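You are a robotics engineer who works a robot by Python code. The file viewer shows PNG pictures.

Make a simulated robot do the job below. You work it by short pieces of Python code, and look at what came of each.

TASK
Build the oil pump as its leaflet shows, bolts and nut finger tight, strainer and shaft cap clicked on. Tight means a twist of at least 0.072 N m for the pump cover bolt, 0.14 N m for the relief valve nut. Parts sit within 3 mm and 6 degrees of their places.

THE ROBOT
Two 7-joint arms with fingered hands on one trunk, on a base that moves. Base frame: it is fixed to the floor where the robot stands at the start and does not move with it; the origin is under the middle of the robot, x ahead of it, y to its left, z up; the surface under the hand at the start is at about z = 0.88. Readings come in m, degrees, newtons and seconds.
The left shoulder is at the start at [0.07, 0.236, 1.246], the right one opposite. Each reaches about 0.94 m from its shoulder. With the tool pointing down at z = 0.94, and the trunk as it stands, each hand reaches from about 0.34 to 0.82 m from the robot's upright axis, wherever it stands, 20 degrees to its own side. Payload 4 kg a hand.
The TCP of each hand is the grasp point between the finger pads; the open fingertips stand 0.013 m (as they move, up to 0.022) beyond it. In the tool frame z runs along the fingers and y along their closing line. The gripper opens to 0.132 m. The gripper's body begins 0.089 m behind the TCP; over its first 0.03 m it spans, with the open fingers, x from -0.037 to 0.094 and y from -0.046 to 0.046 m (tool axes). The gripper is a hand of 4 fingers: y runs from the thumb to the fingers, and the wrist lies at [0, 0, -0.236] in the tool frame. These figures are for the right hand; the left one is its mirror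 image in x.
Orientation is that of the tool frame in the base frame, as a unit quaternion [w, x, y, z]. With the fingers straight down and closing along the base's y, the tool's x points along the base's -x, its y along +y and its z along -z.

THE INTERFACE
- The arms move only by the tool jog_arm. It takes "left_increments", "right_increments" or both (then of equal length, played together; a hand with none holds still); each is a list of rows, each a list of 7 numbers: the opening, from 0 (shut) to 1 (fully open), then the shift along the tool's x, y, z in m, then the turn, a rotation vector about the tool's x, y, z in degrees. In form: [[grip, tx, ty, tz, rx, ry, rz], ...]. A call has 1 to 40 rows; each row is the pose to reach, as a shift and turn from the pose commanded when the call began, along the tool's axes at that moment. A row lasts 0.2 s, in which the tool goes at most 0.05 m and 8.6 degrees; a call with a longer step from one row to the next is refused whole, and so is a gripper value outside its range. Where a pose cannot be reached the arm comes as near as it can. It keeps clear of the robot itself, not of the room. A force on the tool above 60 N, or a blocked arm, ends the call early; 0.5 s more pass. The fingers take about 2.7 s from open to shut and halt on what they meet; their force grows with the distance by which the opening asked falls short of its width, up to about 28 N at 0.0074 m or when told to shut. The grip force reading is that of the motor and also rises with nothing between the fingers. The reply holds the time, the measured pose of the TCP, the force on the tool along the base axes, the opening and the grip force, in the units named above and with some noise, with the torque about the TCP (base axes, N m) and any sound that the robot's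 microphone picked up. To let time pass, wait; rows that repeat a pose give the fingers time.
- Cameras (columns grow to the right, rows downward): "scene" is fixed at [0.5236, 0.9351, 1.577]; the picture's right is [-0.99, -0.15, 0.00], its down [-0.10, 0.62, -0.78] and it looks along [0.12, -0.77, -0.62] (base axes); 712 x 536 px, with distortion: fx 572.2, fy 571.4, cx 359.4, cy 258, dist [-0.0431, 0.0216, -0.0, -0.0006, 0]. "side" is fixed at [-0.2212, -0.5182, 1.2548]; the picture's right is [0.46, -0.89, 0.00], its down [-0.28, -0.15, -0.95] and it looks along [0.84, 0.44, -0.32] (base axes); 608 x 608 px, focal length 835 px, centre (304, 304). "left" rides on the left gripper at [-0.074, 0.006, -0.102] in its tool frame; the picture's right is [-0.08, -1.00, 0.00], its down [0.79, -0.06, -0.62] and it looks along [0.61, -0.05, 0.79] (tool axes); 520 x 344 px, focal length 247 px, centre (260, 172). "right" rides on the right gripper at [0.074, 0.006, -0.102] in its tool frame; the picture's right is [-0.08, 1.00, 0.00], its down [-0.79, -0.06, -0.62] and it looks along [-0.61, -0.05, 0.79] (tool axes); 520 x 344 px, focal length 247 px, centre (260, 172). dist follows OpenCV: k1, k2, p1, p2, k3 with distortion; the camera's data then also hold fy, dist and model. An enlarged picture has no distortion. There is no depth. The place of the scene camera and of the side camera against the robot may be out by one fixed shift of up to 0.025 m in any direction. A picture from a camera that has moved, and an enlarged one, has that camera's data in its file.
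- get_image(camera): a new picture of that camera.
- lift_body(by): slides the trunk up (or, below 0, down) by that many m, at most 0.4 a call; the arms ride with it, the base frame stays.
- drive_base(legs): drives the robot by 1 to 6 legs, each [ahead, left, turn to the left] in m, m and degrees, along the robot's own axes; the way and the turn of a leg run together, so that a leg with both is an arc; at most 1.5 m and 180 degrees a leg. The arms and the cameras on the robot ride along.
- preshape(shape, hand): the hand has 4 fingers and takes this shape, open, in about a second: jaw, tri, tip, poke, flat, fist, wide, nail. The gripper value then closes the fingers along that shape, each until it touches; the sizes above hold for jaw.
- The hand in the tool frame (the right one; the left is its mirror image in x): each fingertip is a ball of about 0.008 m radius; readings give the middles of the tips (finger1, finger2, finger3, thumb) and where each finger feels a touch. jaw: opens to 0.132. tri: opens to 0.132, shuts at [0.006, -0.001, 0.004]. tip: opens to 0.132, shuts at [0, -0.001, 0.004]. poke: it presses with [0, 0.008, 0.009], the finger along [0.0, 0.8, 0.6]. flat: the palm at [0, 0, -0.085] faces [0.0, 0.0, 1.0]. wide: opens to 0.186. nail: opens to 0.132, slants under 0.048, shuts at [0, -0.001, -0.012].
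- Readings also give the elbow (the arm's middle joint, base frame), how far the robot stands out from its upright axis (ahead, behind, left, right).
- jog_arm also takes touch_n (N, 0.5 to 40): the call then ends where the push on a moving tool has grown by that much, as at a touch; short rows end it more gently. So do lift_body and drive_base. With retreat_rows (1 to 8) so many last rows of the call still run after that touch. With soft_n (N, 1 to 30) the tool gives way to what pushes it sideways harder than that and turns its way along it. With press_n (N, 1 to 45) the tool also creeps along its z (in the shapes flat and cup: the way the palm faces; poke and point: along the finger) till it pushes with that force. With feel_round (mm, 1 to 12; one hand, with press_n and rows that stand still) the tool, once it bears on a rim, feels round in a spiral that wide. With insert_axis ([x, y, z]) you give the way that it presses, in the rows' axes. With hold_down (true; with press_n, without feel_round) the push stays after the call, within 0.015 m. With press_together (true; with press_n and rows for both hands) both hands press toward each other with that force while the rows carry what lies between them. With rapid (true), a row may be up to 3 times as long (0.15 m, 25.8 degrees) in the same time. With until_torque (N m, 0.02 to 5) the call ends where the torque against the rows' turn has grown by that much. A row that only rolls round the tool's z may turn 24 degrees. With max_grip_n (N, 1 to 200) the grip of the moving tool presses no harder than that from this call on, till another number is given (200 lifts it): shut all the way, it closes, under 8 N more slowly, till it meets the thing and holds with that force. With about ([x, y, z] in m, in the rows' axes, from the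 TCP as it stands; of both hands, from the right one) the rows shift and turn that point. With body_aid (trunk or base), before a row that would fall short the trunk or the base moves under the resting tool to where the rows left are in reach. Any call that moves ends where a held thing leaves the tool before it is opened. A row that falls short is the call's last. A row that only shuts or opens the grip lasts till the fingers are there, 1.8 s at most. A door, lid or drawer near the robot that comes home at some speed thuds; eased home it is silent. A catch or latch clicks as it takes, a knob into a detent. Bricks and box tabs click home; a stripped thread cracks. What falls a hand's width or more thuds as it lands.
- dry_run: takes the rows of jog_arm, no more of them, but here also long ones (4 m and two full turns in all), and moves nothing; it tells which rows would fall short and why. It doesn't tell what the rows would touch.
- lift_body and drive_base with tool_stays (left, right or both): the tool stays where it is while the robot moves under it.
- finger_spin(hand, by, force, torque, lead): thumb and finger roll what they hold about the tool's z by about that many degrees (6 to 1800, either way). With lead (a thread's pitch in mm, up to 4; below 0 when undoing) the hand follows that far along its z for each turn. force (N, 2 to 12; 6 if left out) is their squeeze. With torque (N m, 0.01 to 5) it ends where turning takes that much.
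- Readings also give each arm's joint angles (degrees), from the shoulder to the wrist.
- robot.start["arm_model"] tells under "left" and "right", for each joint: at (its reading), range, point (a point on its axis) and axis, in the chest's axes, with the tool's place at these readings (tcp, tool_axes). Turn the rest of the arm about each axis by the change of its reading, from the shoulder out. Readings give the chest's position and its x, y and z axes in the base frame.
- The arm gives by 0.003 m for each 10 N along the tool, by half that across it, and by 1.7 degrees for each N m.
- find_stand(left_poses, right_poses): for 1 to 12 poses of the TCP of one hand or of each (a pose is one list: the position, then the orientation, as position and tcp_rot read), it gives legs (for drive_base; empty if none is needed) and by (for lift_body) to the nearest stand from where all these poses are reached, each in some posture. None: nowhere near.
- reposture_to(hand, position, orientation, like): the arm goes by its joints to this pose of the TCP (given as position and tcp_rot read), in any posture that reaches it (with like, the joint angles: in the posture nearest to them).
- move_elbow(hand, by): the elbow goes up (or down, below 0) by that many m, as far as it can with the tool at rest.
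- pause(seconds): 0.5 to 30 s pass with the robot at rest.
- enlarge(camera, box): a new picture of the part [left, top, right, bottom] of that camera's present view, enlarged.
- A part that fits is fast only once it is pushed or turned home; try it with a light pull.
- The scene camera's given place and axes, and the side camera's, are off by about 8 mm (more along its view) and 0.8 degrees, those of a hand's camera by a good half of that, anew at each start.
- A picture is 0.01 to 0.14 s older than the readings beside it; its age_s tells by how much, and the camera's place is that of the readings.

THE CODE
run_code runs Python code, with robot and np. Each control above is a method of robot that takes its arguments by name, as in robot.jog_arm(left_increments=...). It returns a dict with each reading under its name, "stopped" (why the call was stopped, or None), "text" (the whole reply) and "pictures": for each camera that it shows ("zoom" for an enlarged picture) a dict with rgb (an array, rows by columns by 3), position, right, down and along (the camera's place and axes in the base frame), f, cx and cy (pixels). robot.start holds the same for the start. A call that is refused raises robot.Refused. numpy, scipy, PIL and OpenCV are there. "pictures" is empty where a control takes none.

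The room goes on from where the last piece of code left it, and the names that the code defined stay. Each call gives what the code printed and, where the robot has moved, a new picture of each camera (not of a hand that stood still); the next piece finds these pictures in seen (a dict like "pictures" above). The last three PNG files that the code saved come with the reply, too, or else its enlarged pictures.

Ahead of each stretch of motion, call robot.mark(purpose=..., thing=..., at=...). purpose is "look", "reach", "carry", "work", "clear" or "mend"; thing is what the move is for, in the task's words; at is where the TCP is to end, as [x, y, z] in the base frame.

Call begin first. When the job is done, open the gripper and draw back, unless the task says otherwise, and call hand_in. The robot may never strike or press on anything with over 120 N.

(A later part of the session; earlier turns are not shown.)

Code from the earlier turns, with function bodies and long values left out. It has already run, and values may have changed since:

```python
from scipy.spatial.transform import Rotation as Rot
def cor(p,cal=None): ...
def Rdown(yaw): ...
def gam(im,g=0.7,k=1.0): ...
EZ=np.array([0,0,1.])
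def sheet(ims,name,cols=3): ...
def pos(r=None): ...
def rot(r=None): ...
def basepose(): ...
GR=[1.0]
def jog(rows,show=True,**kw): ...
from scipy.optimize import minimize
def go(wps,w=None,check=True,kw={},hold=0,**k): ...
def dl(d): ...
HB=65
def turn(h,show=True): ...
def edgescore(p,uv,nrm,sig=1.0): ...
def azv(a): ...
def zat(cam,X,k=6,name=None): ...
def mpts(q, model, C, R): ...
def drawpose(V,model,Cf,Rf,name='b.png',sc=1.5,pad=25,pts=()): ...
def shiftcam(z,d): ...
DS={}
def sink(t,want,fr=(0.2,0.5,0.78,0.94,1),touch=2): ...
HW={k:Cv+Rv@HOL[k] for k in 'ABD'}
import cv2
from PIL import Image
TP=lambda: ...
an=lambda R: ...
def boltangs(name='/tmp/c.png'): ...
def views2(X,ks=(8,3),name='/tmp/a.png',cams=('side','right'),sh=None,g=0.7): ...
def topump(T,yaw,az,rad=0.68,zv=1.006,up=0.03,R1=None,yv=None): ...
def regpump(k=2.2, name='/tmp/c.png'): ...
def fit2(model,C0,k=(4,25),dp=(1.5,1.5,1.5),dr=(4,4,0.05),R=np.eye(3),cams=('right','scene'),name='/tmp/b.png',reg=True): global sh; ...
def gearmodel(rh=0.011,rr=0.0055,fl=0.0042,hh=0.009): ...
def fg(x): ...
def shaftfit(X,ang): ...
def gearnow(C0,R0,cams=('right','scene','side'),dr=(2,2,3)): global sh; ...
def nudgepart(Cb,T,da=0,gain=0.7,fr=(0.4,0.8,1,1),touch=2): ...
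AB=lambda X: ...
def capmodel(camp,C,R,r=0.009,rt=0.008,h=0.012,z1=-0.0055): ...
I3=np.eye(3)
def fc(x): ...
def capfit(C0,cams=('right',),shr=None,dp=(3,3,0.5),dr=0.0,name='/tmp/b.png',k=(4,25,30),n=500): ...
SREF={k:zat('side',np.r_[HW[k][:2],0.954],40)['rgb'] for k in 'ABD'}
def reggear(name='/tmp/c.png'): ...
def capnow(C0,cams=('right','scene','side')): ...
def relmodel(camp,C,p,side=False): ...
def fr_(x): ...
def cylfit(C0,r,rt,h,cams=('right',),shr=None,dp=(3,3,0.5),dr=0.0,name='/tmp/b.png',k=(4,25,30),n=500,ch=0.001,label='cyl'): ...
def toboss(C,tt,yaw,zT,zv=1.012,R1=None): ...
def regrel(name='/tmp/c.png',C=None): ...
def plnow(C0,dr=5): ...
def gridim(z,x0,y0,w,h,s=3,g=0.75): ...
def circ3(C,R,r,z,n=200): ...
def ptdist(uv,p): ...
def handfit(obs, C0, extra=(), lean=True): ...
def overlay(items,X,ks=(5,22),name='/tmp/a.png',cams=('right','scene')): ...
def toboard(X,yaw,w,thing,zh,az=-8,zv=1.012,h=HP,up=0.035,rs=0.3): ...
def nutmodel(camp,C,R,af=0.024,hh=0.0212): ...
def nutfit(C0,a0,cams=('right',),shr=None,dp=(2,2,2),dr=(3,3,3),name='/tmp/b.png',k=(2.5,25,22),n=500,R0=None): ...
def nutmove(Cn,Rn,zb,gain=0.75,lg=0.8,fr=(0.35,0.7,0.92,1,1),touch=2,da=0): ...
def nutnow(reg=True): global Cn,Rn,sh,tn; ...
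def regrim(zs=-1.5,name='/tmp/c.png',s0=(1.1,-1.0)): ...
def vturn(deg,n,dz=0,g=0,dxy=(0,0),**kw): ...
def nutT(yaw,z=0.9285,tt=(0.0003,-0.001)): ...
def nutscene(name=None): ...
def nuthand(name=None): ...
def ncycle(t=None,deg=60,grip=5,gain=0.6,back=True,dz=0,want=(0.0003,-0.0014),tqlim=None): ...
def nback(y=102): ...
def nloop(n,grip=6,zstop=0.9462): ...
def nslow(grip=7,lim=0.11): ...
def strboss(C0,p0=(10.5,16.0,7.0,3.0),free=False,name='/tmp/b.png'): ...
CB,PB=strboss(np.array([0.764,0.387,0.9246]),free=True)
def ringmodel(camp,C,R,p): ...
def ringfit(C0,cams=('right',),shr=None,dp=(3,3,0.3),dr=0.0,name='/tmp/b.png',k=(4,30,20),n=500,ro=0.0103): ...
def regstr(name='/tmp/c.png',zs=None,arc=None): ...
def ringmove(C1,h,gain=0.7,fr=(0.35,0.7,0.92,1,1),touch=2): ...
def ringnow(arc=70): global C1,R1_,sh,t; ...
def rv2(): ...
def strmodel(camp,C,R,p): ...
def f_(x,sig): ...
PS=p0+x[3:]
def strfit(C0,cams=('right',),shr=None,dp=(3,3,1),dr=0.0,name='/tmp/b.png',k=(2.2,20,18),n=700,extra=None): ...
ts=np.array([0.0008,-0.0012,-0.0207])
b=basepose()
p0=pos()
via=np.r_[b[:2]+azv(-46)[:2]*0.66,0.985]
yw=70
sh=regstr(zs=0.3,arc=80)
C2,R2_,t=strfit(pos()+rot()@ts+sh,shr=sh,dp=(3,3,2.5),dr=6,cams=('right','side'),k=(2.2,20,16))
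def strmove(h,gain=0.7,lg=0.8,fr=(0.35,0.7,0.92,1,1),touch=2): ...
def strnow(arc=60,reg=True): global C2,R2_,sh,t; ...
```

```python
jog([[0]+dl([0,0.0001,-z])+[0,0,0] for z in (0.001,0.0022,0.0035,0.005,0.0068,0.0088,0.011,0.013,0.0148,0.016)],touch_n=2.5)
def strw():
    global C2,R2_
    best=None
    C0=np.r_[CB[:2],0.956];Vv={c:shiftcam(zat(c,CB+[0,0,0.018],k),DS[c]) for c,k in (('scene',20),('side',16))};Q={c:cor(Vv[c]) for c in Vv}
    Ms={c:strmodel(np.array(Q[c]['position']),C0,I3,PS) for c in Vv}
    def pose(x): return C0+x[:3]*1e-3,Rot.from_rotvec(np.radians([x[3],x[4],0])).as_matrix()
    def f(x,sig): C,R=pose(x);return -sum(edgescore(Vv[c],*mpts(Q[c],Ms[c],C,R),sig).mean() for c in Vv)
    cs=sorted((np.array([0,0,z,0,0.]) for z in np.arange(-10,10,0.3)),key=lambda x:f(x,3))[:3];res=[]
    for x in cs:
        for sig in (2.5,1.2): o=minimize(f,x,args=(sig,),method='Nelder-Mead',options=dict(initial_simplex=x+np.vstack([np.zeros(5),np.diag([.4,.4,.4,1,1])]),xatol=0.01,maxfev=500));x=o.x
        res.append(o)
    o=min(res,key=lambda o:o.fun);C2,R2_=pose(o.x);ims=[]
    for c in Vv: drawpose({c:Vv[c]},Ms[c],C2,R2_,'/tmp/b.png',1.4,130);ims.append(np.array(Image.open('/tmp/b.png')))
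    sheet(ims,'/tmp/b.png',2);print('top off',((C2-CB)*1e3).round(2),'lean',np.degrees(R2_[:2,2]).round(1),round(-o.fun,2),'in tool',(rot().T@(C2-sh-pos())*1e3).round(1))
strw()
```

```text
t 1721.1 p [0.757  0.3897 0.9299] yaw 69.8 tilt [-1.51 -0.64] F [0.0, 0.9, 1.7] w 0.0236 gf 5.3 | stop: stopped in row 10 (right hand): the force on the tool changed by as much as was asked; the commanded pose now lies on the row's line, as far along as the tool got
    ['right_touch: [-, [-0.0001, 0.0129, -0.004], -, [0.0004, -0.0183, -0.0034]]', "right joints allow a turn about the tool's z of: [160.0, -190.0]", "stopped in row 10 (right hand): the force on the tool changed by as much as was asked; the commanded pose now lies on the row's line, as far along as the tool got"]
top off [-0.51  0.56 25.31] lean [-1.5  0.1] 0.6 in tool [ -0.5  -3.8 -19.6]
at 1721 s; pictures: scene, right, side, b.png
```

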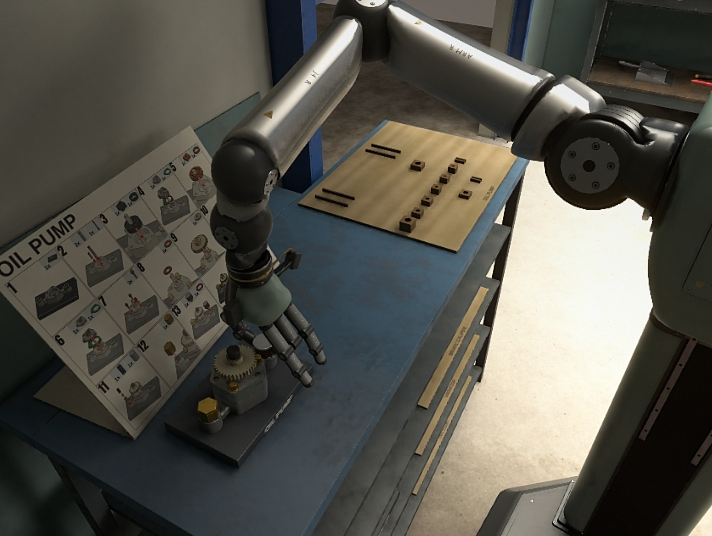

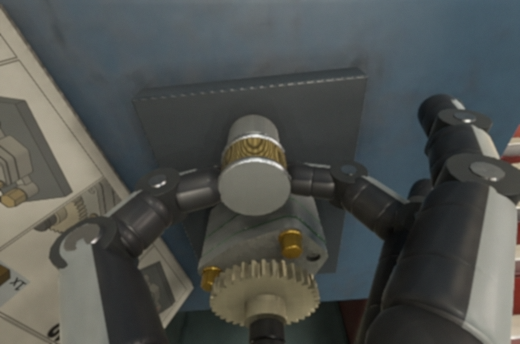

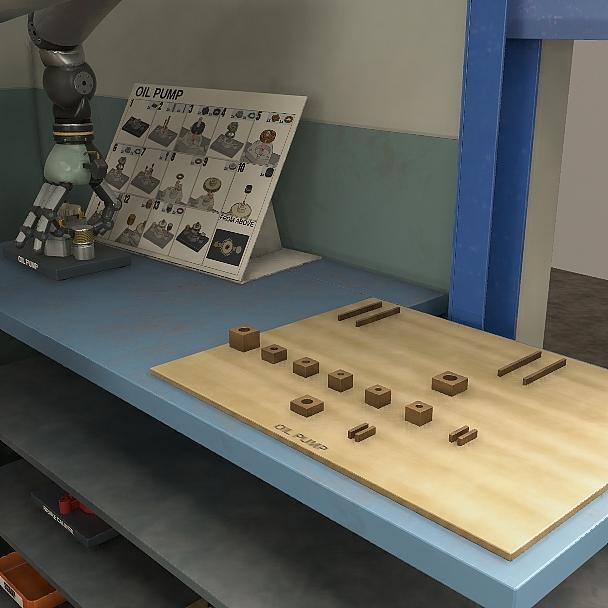

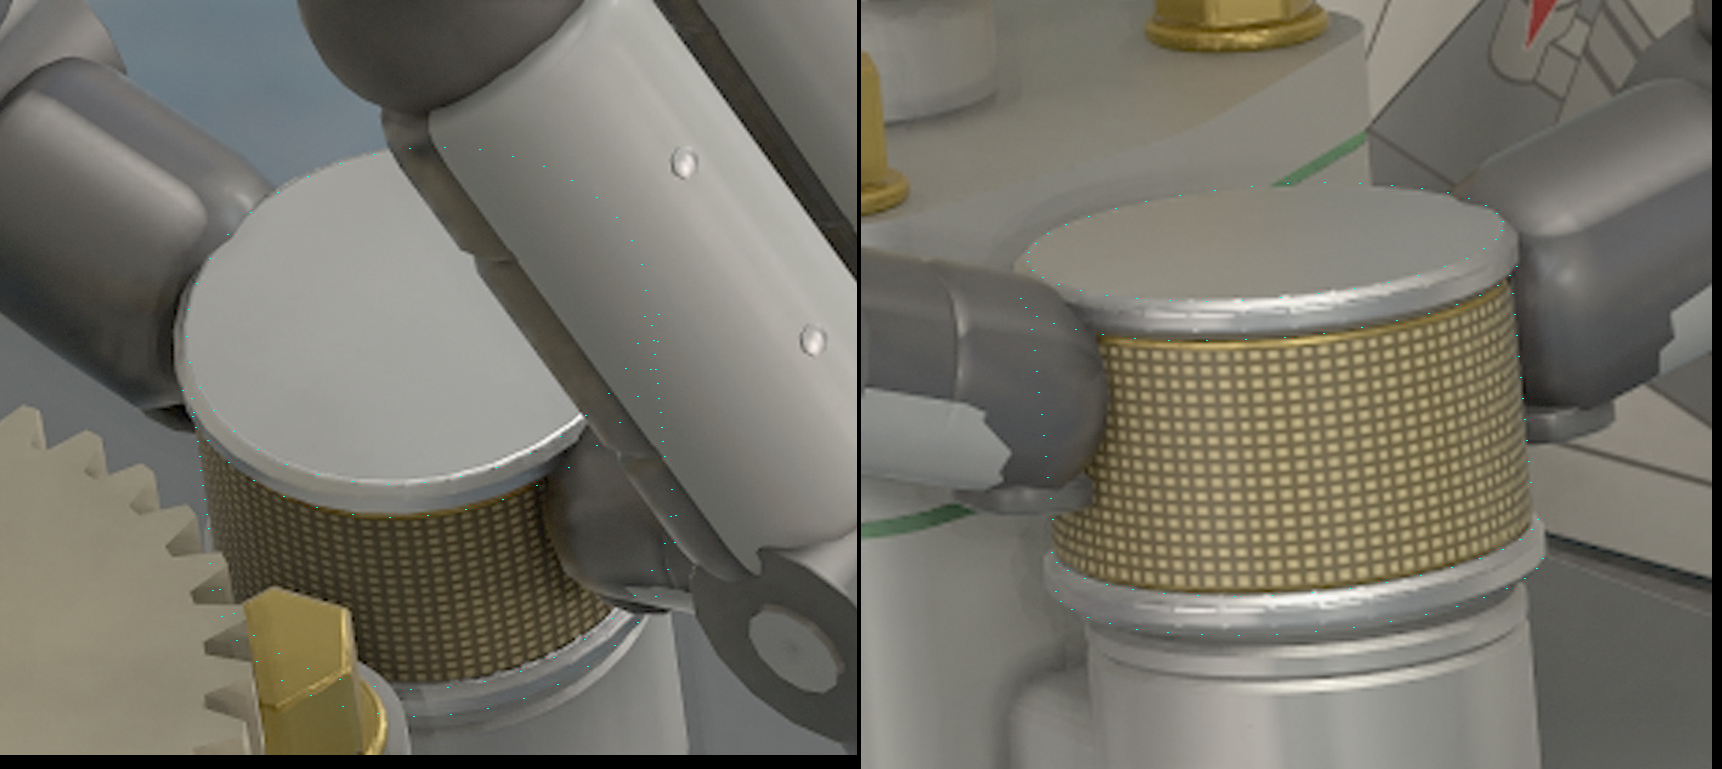

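```python
sh=np.array([0.001,-0.0013,0.0003])
T=CB-sh-Rdown(70)@np.array([0,-0.0018,0]);T[2]=0.9535
robot.mark(purpose='work',thing='strainer',at=[float(T[0]),float(T[1]),0.9445])
jog([[0.036/0.132,0,0,0,0,0,0]],show=False)
go([np.r_[pos()[:2]+(T[:2]-pos()[:2])*0.4,0.944],T],yaw=70,R1=Rdown(70),rspan=(0.3,1),vmax=0.012,acc=0.005,check=False)
jog([[0.004/0.132,0,0,0,0,0,0]],max_grip_n=8)
strw();print(TP());views2(C2,ks=(16,3),sh=sh)
```

```text
t 1724.2 p [0.7595 0.3876 0.955 ] yaw 70.2 tilt [0.09 0.07] F [0.2, -0.6, 0.5] w 0.0358 gf 0.0 | stop: None
    ["right joints allow a turn about the tool's z of: [160.0, -190.0]"]
t 1726.3 p [0.7593 0.3878 0.955 ] yaw 70.2 tilt [0. 0.] F [0.5, -0.1, 0.1] w 0.0043 gf 0.1 | stop: None
    ['left_mean force: [-0.18, -0.11, -0.22]', 'right_mean force: [0.14, 0.04, 0.0]', "right joints allow a turn about the tool's z of: [160.0, -190.0]"]
top off [-0.35  0.11 25.39] lean [ 0.1 -0.9] 0.61 in tool [-1.1 -1.1  5.6]
[[0.2, 7.8, -9.7], [-0.2, -10.8, -12.4]]
at 1726 s; pictures: scene, right, side, b.png, a.png
```

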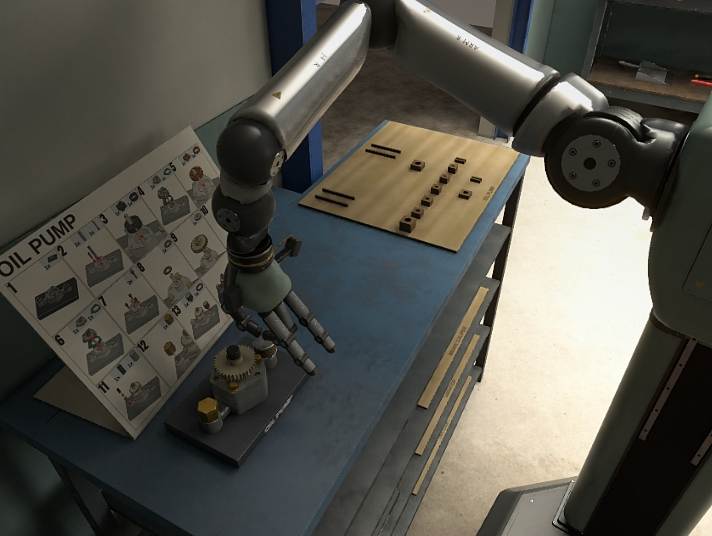

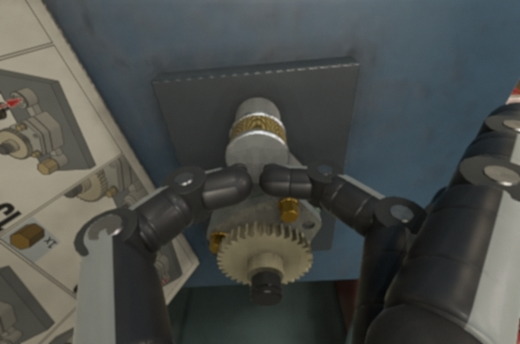

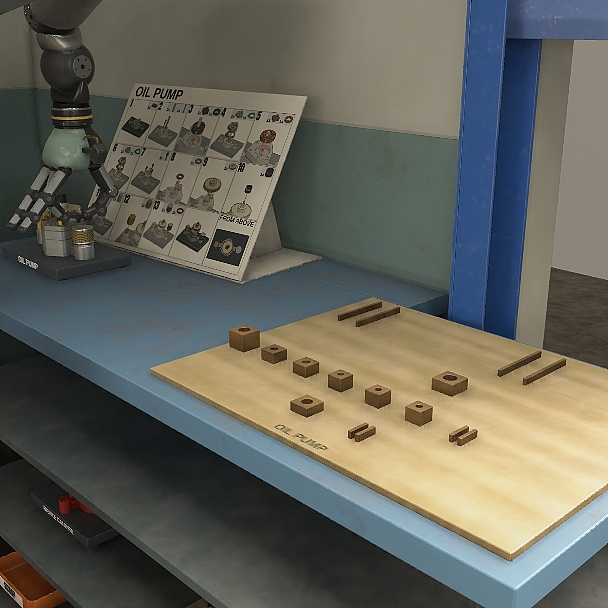

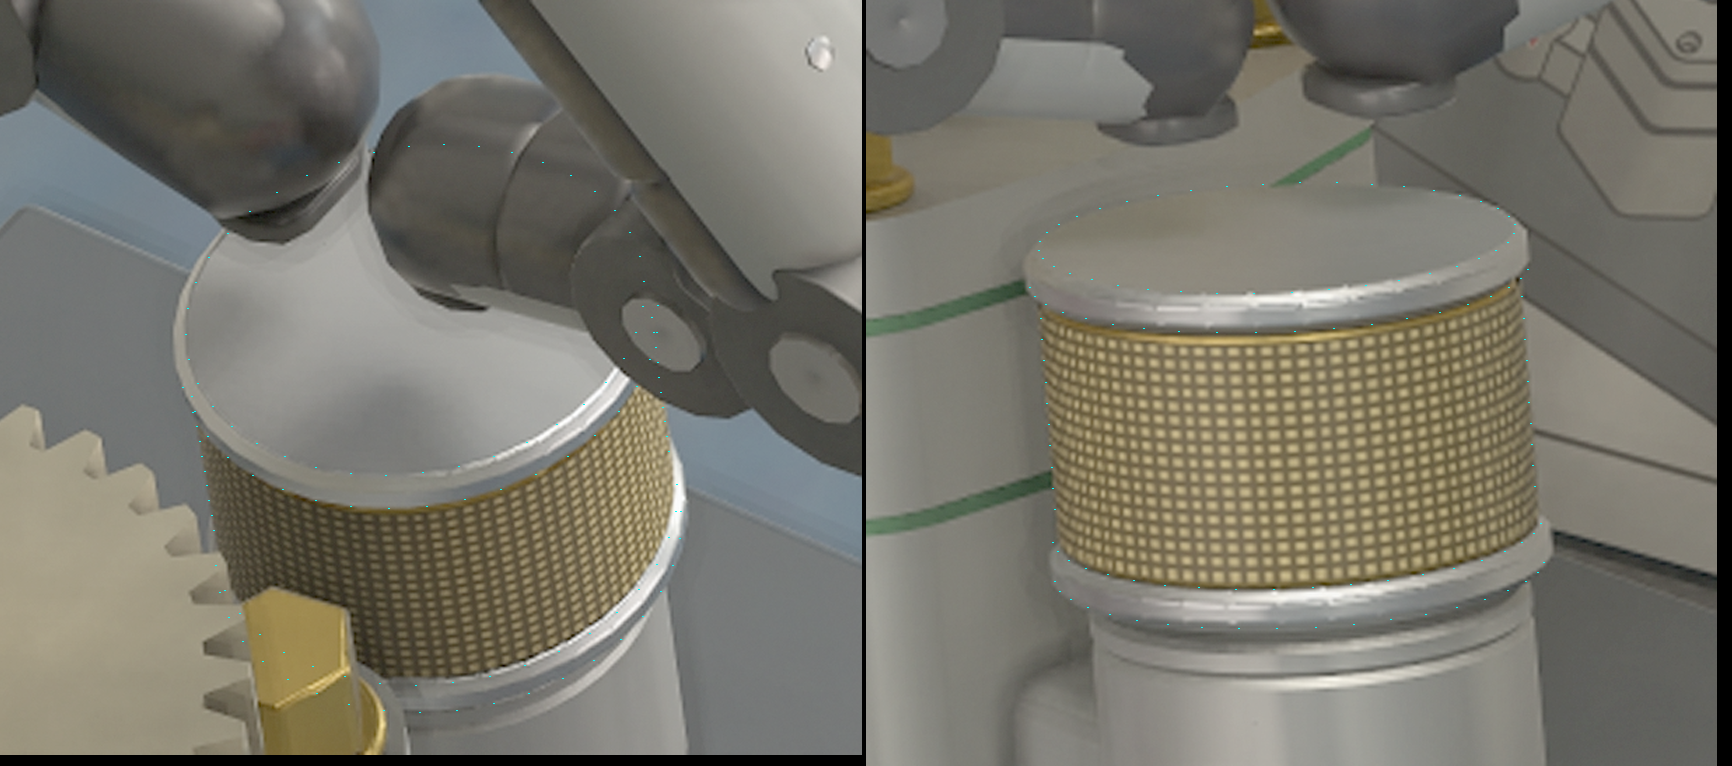

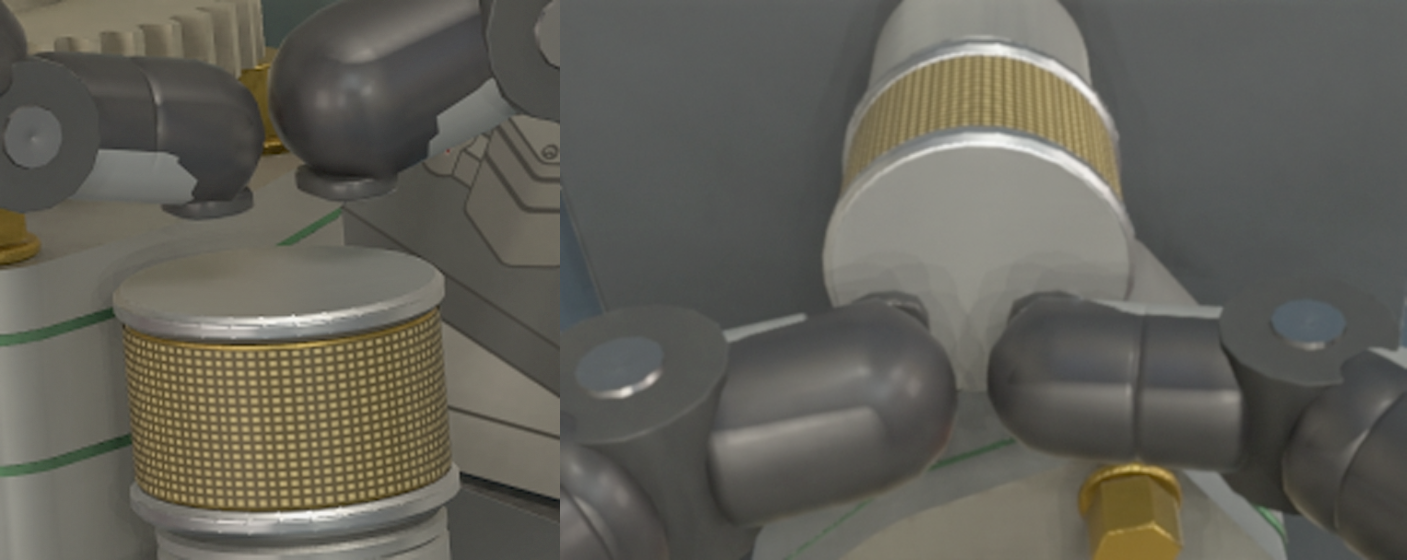

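```python
jog([[0,-0.0004,0.0003,z,0,0,0] for z in (0.003,0.0055,0.0072)],max_grip_n=8,show=False)
r=jog([[0,0,0,0,0,0,0]]*6,press_n=16)
print([l for l in r['text'].split('\n') if 'heard' in l])
strw()
```

```text
t 1729.1 p [0.76   0.3897 0.9425] yaw 70.2 tilt [0.51 0.08] F [0.4, 0.2, 16.1] w 0.0002 gf 8.8 | stop: None
    ['left_mean force: [0.2, 0.16, 0.4]', 'right_mean force: [0.3, -0.48, 11.92]', 'right_touch: [-, -, -, [0.0002, -0.005, -0.0085]]', "right joints allow a turn about the tool's z of: [160.0, -190.0]", 'heard: snap']
['heard: snap']
top off [-0.01  0.13 24.26] lean [-0.6 -0.9] 0.61 in tool [ 0.8 -1.5 -5.8]
at 1729 s; pictures: scene, right, side, b.png
```

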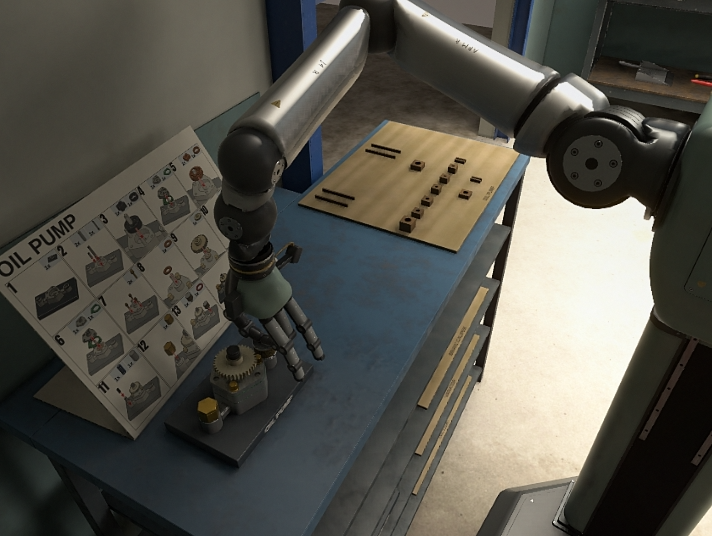

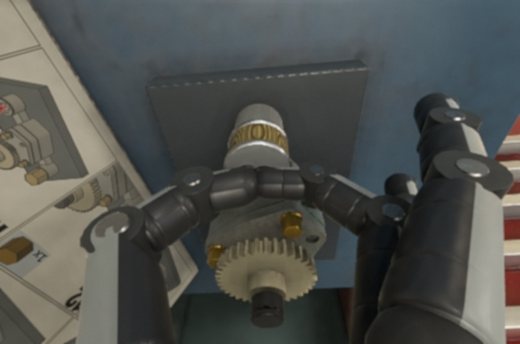

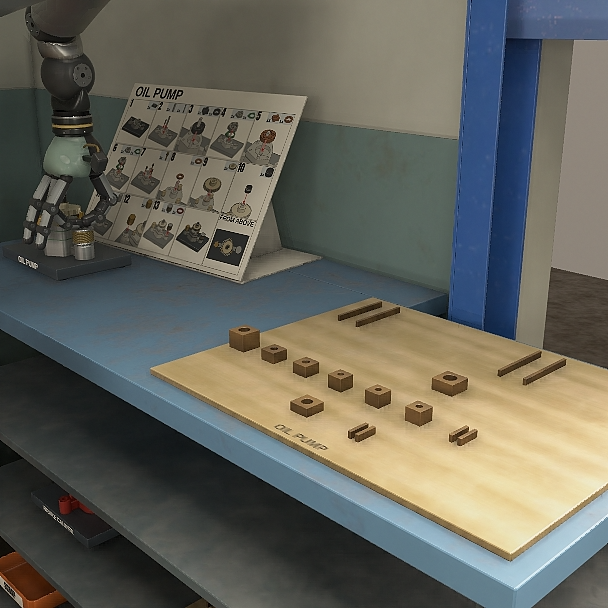

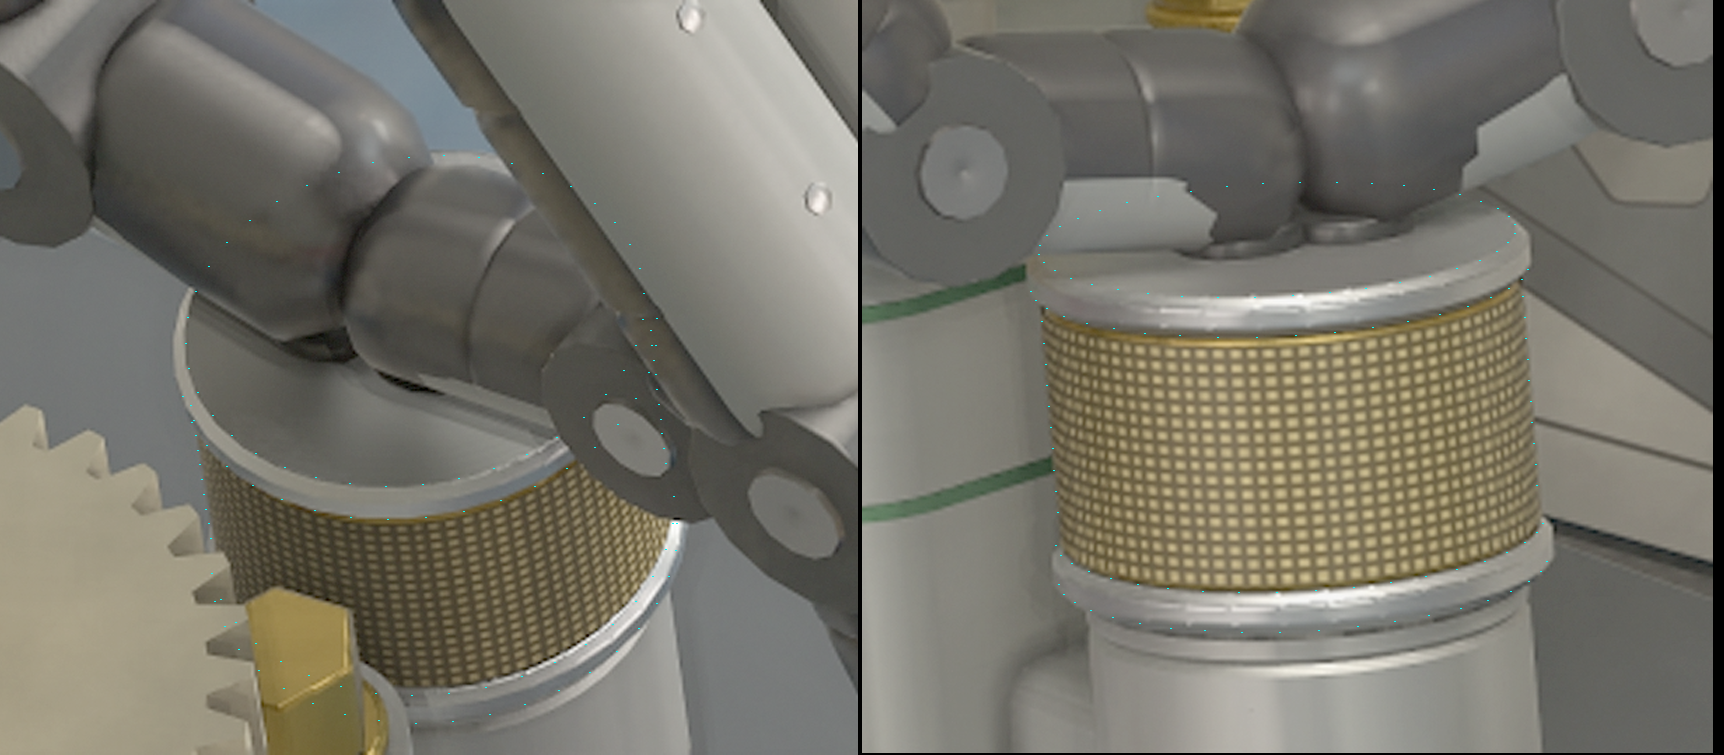

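```python
jog([[0,0,0,-0.005,0,0,0],[0.012/0.132,0,0,-0.0085,0,0,0],[0.041/0.132,0,0,-0.0085,0,0,0]],show=False,max_grip_n=5)
jog([[GR[0],0,0,0,0,0,0]]);strw()
t=rot().T@(C2-sh-pos())
sink(t,(0.0,-1.6,-19.5),fr=(0.2,0.5,0.78,0.95,1),touch=2.5)
C3,R3,t=strfit(C2,shr=sh,dp=(3,3,2),name='/tmp/c.png');print(TP())
```

```text
t 1731.3 p [0.7589 0.3877 0.9451] yaw 70.2 tilt [ 0.16 -0.03] F [0.2, 0.2, 0.2] w 0.0409 gf 0.1 | stop: None
    ['left_mean force: [0.0, 0.08, -0.2]', 'right_mean force: [0.09, 0.15, -0.11]', "right joints allow a turn about the tool's z of: [160.0, -190.0]"]
top off [-0.12  0.12 24.2 ] lean [-0.6  0.1] 0.68 in tool [-1.4 -1.7 -3.2]
t 1732.8 p [0.7593 0.391  0.9271] yaw 70.2 tilt [ 0.16 -0.03] F [0.1, -0.1, 0.1] w 0.0409 gf 0.0 | stop: None
    ["right joints allow a turn about the tool's z of: [160.0, -190.0]"]
strainer [0.7614 0.3868 0.95  ] in tool [  2.34  -2.12 -22.64] lean [0. 0.] 0.38
[[-0.2, 29.2, -10.5], [0.0, -29.6, -12.8]]
at 1733 s; pictures: scene, right, side, b.png, c.png
```

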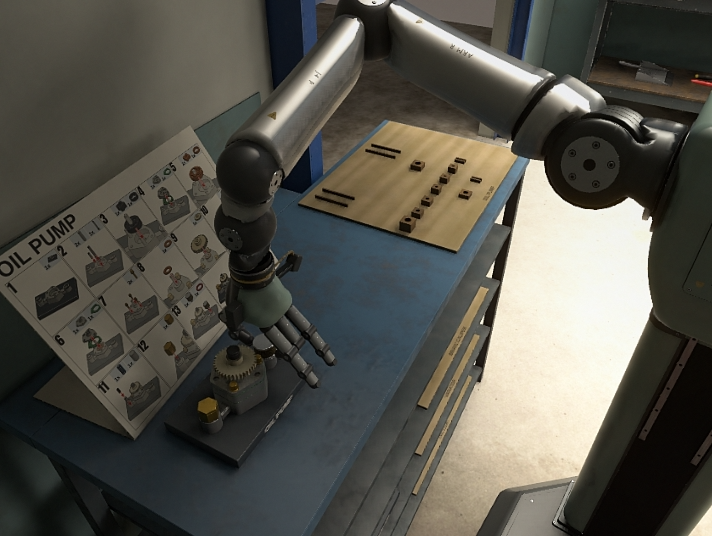

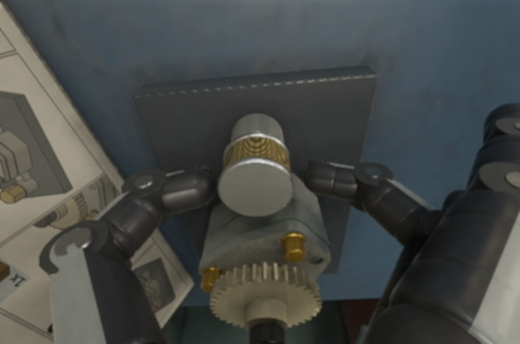

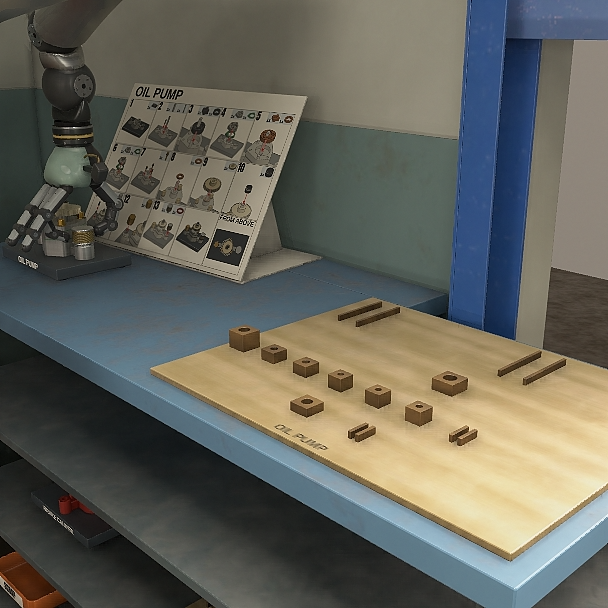

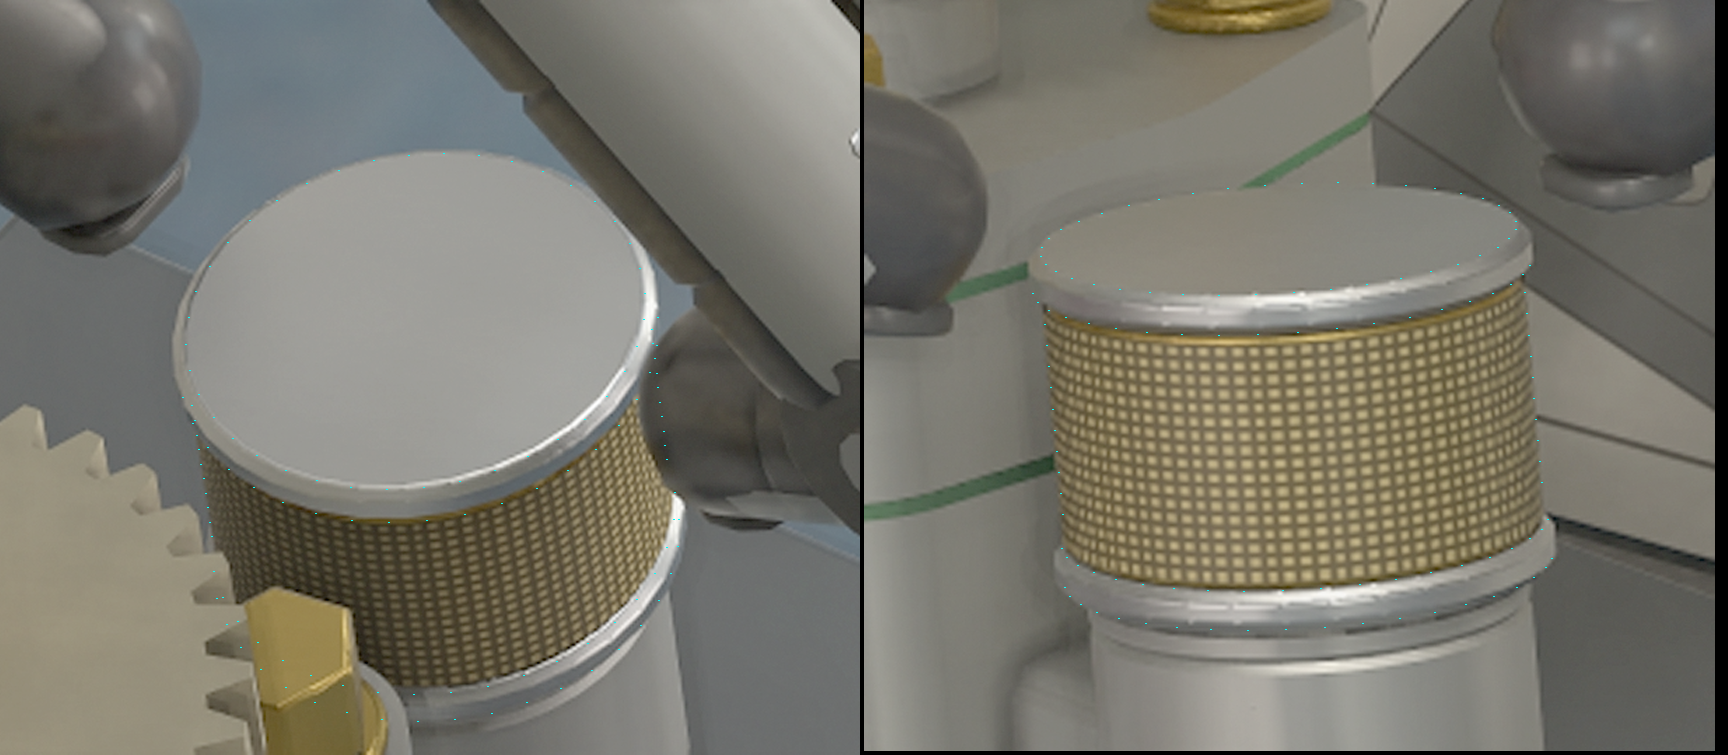

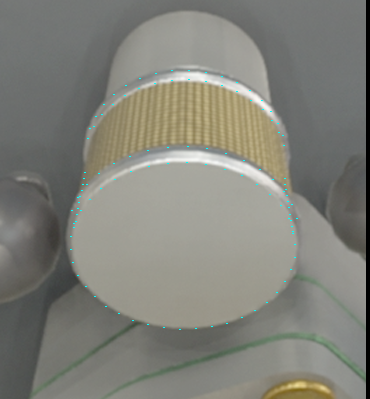

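```python
jog([[GR[0]-0.02,0.0008,-0.0003,0,0,0,0],[0,0.0008,-0.0003,0,0,0,0]],max_grip_n=5)
z0=pos()[2]
jog([[0,0,0,-z,0,0,0] for z in (0.0008,0.0016,0.0024,0.003)],touch_n=2.2);print('rose',(pos()[2]-z0)*1e3)
strw()
```

```text
t 1734.5 p [0.7602 0.3902 0.9266] yaw 70.2 tilt [ 0.16 -0.03] F [-0.8, 0.5, -0.5] w 0.0274 gf 5.2 | stop: None
    ['right_touch: [-, [0.0001, 0.015, -0.0107], -, [-0.001, -0.0171, -0.0131]]', "right joints allow a turn about the tool's z of: [160.0, -190.0]"]
t 1735.7 p [0.7592 0.3882 0.9286] yaw 70.2 tilt [ 0.16 -0.03] F [-0.5, 2.1, 0.7] w 0.0265 gf 5.3 | stop: stopped in row 3 (right hand): the force on the tool changed by as much as was asked; the commanded pose now lies on the row's line, as far along as the tool got
    ['right_touch: [-, [0.0001, 0.0151, -0.0102], -, [0.0001, -0.0154, -0.012]]', "right joints allow a turn about the tool's z of: [160.0, -190.0]", "stopped in row 3 (right hand): the force on the tool changed by as much as was asked; the commanded pose now lies on the row's line, as far along as the tool got"]
rose 2.0000000000000018
top off [-0.04  0.11 24.19] lean [-0.8 -0. ] 0.62 in tool [ -0.8  -1.7 -19.6]
at 1736 s; pictures: scene, right, side, b.png
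```

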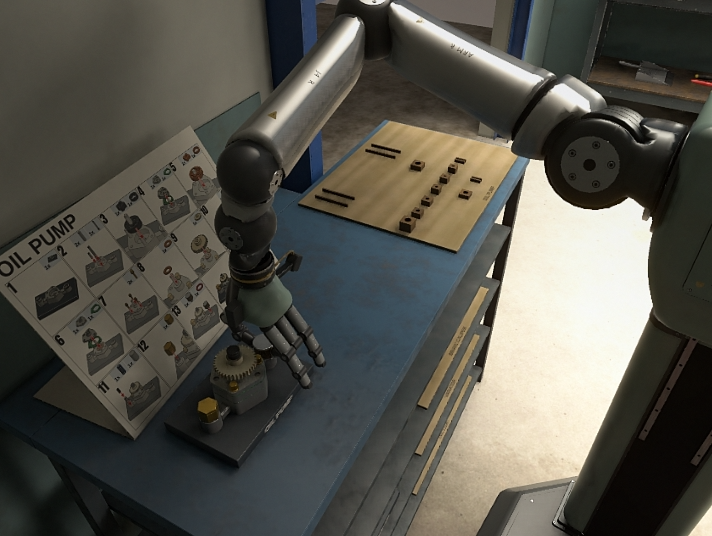

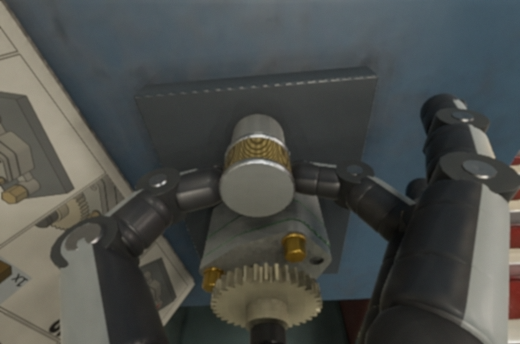

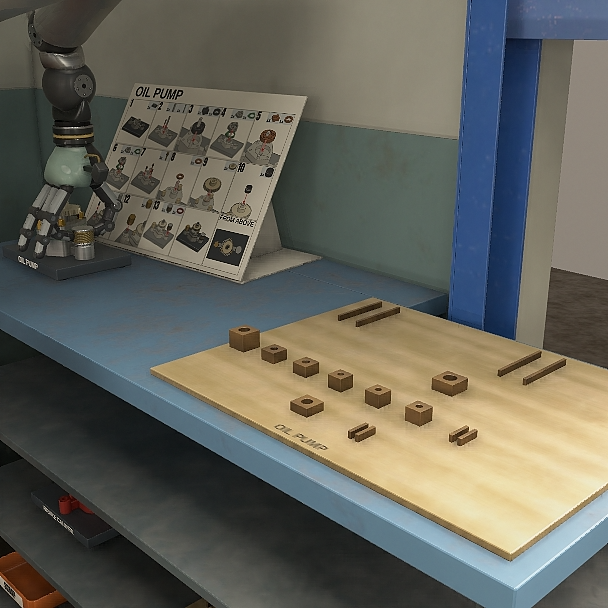

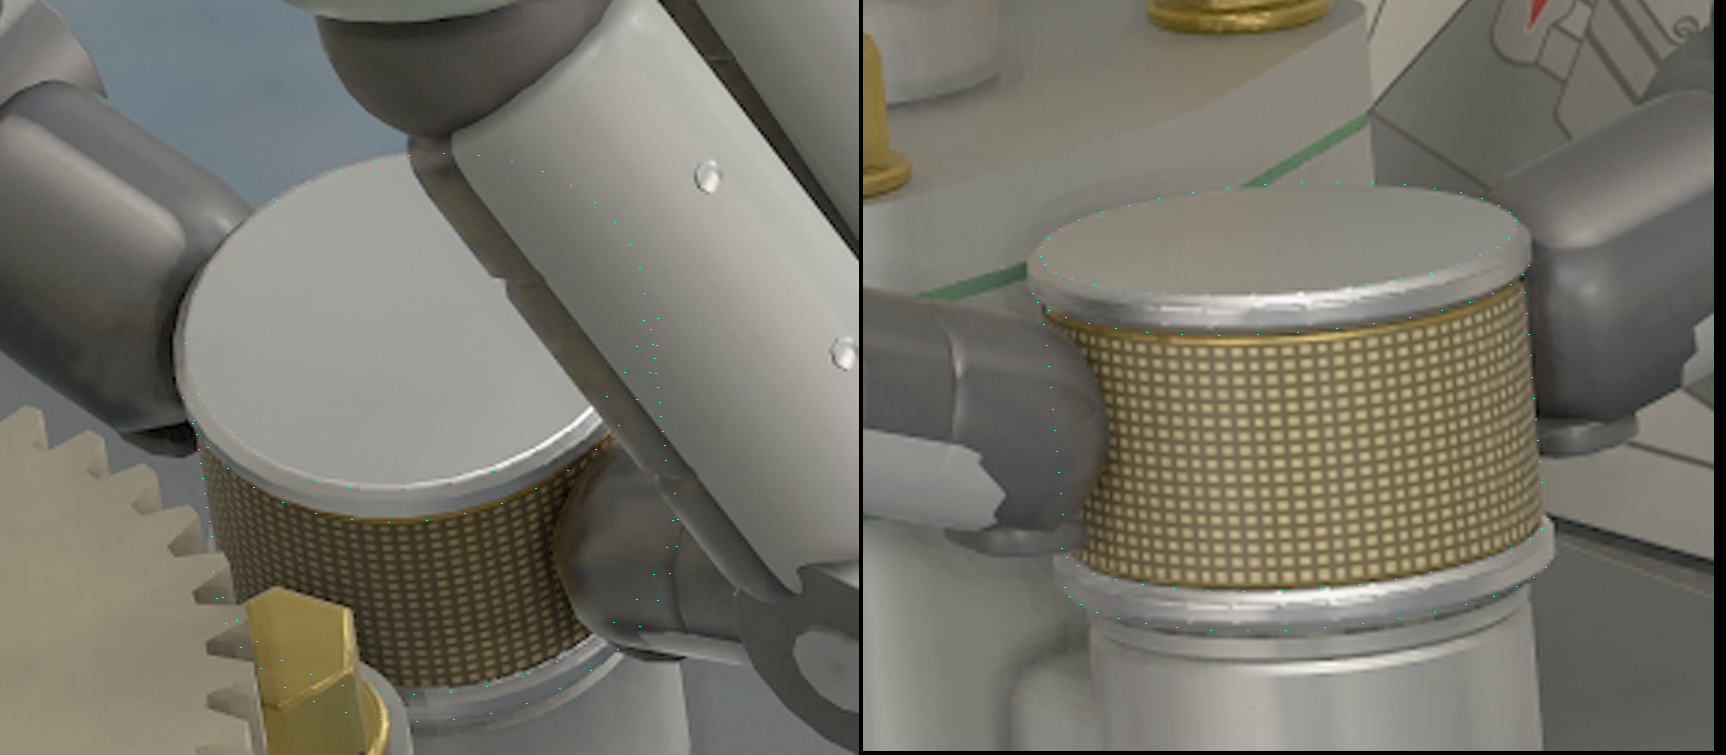

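```python
T=np.array([0.752,0.385,1.02])
robot.mark(purpose='clear',thing='strainer',at=[float(v) for v in T])
jog([[0.042/0.132,0,0,0,0,0,0]],show=False)
go([pos()+[0,0,0.035],T],yaw=70,R1=Rdown(70),acc=0.009,rnd=0.02,hold=1)
strw();a=boltangs('/tmp/c.png');nutscene()
ims=[]
for k in 'ABD':
    z=zat('side',np.r_[HW[k][:2],0.954],40)['rgb'];r_=SREF[k]
    ims.append(np.vstack([cv2.resize(gam(r_,0.7),(420,420)),cv2.resize(gam(z,0.7),(420,420))]))
Image.fromarray(np.hstack(ims)).save('/tmp/a.png')
```

```text
t 1739.2 p [0.7508 0.3847 1.0189] yaw 70.2 tilt [ 0.16 -0.03] F [0.0, 0.0, -0.1] w 0.0413 gf 0.0 | stop: None
    ["right joints allow a turn about the tool's z of: [160.0, -190.0]"]
top off [ 0.01 -0.14 24.25] lean [-0.2 -0.4] 0.67 in tool [-6.7 -8.3 70.6]
{'A': 31.8, 'B': 46.6, 'D': 23.4}
scene: top 945.27 dx 0.18 angle 45.3 score 0.35
at 1739 s; pictures: scene, right, side, b.png, c.png, a.png
```

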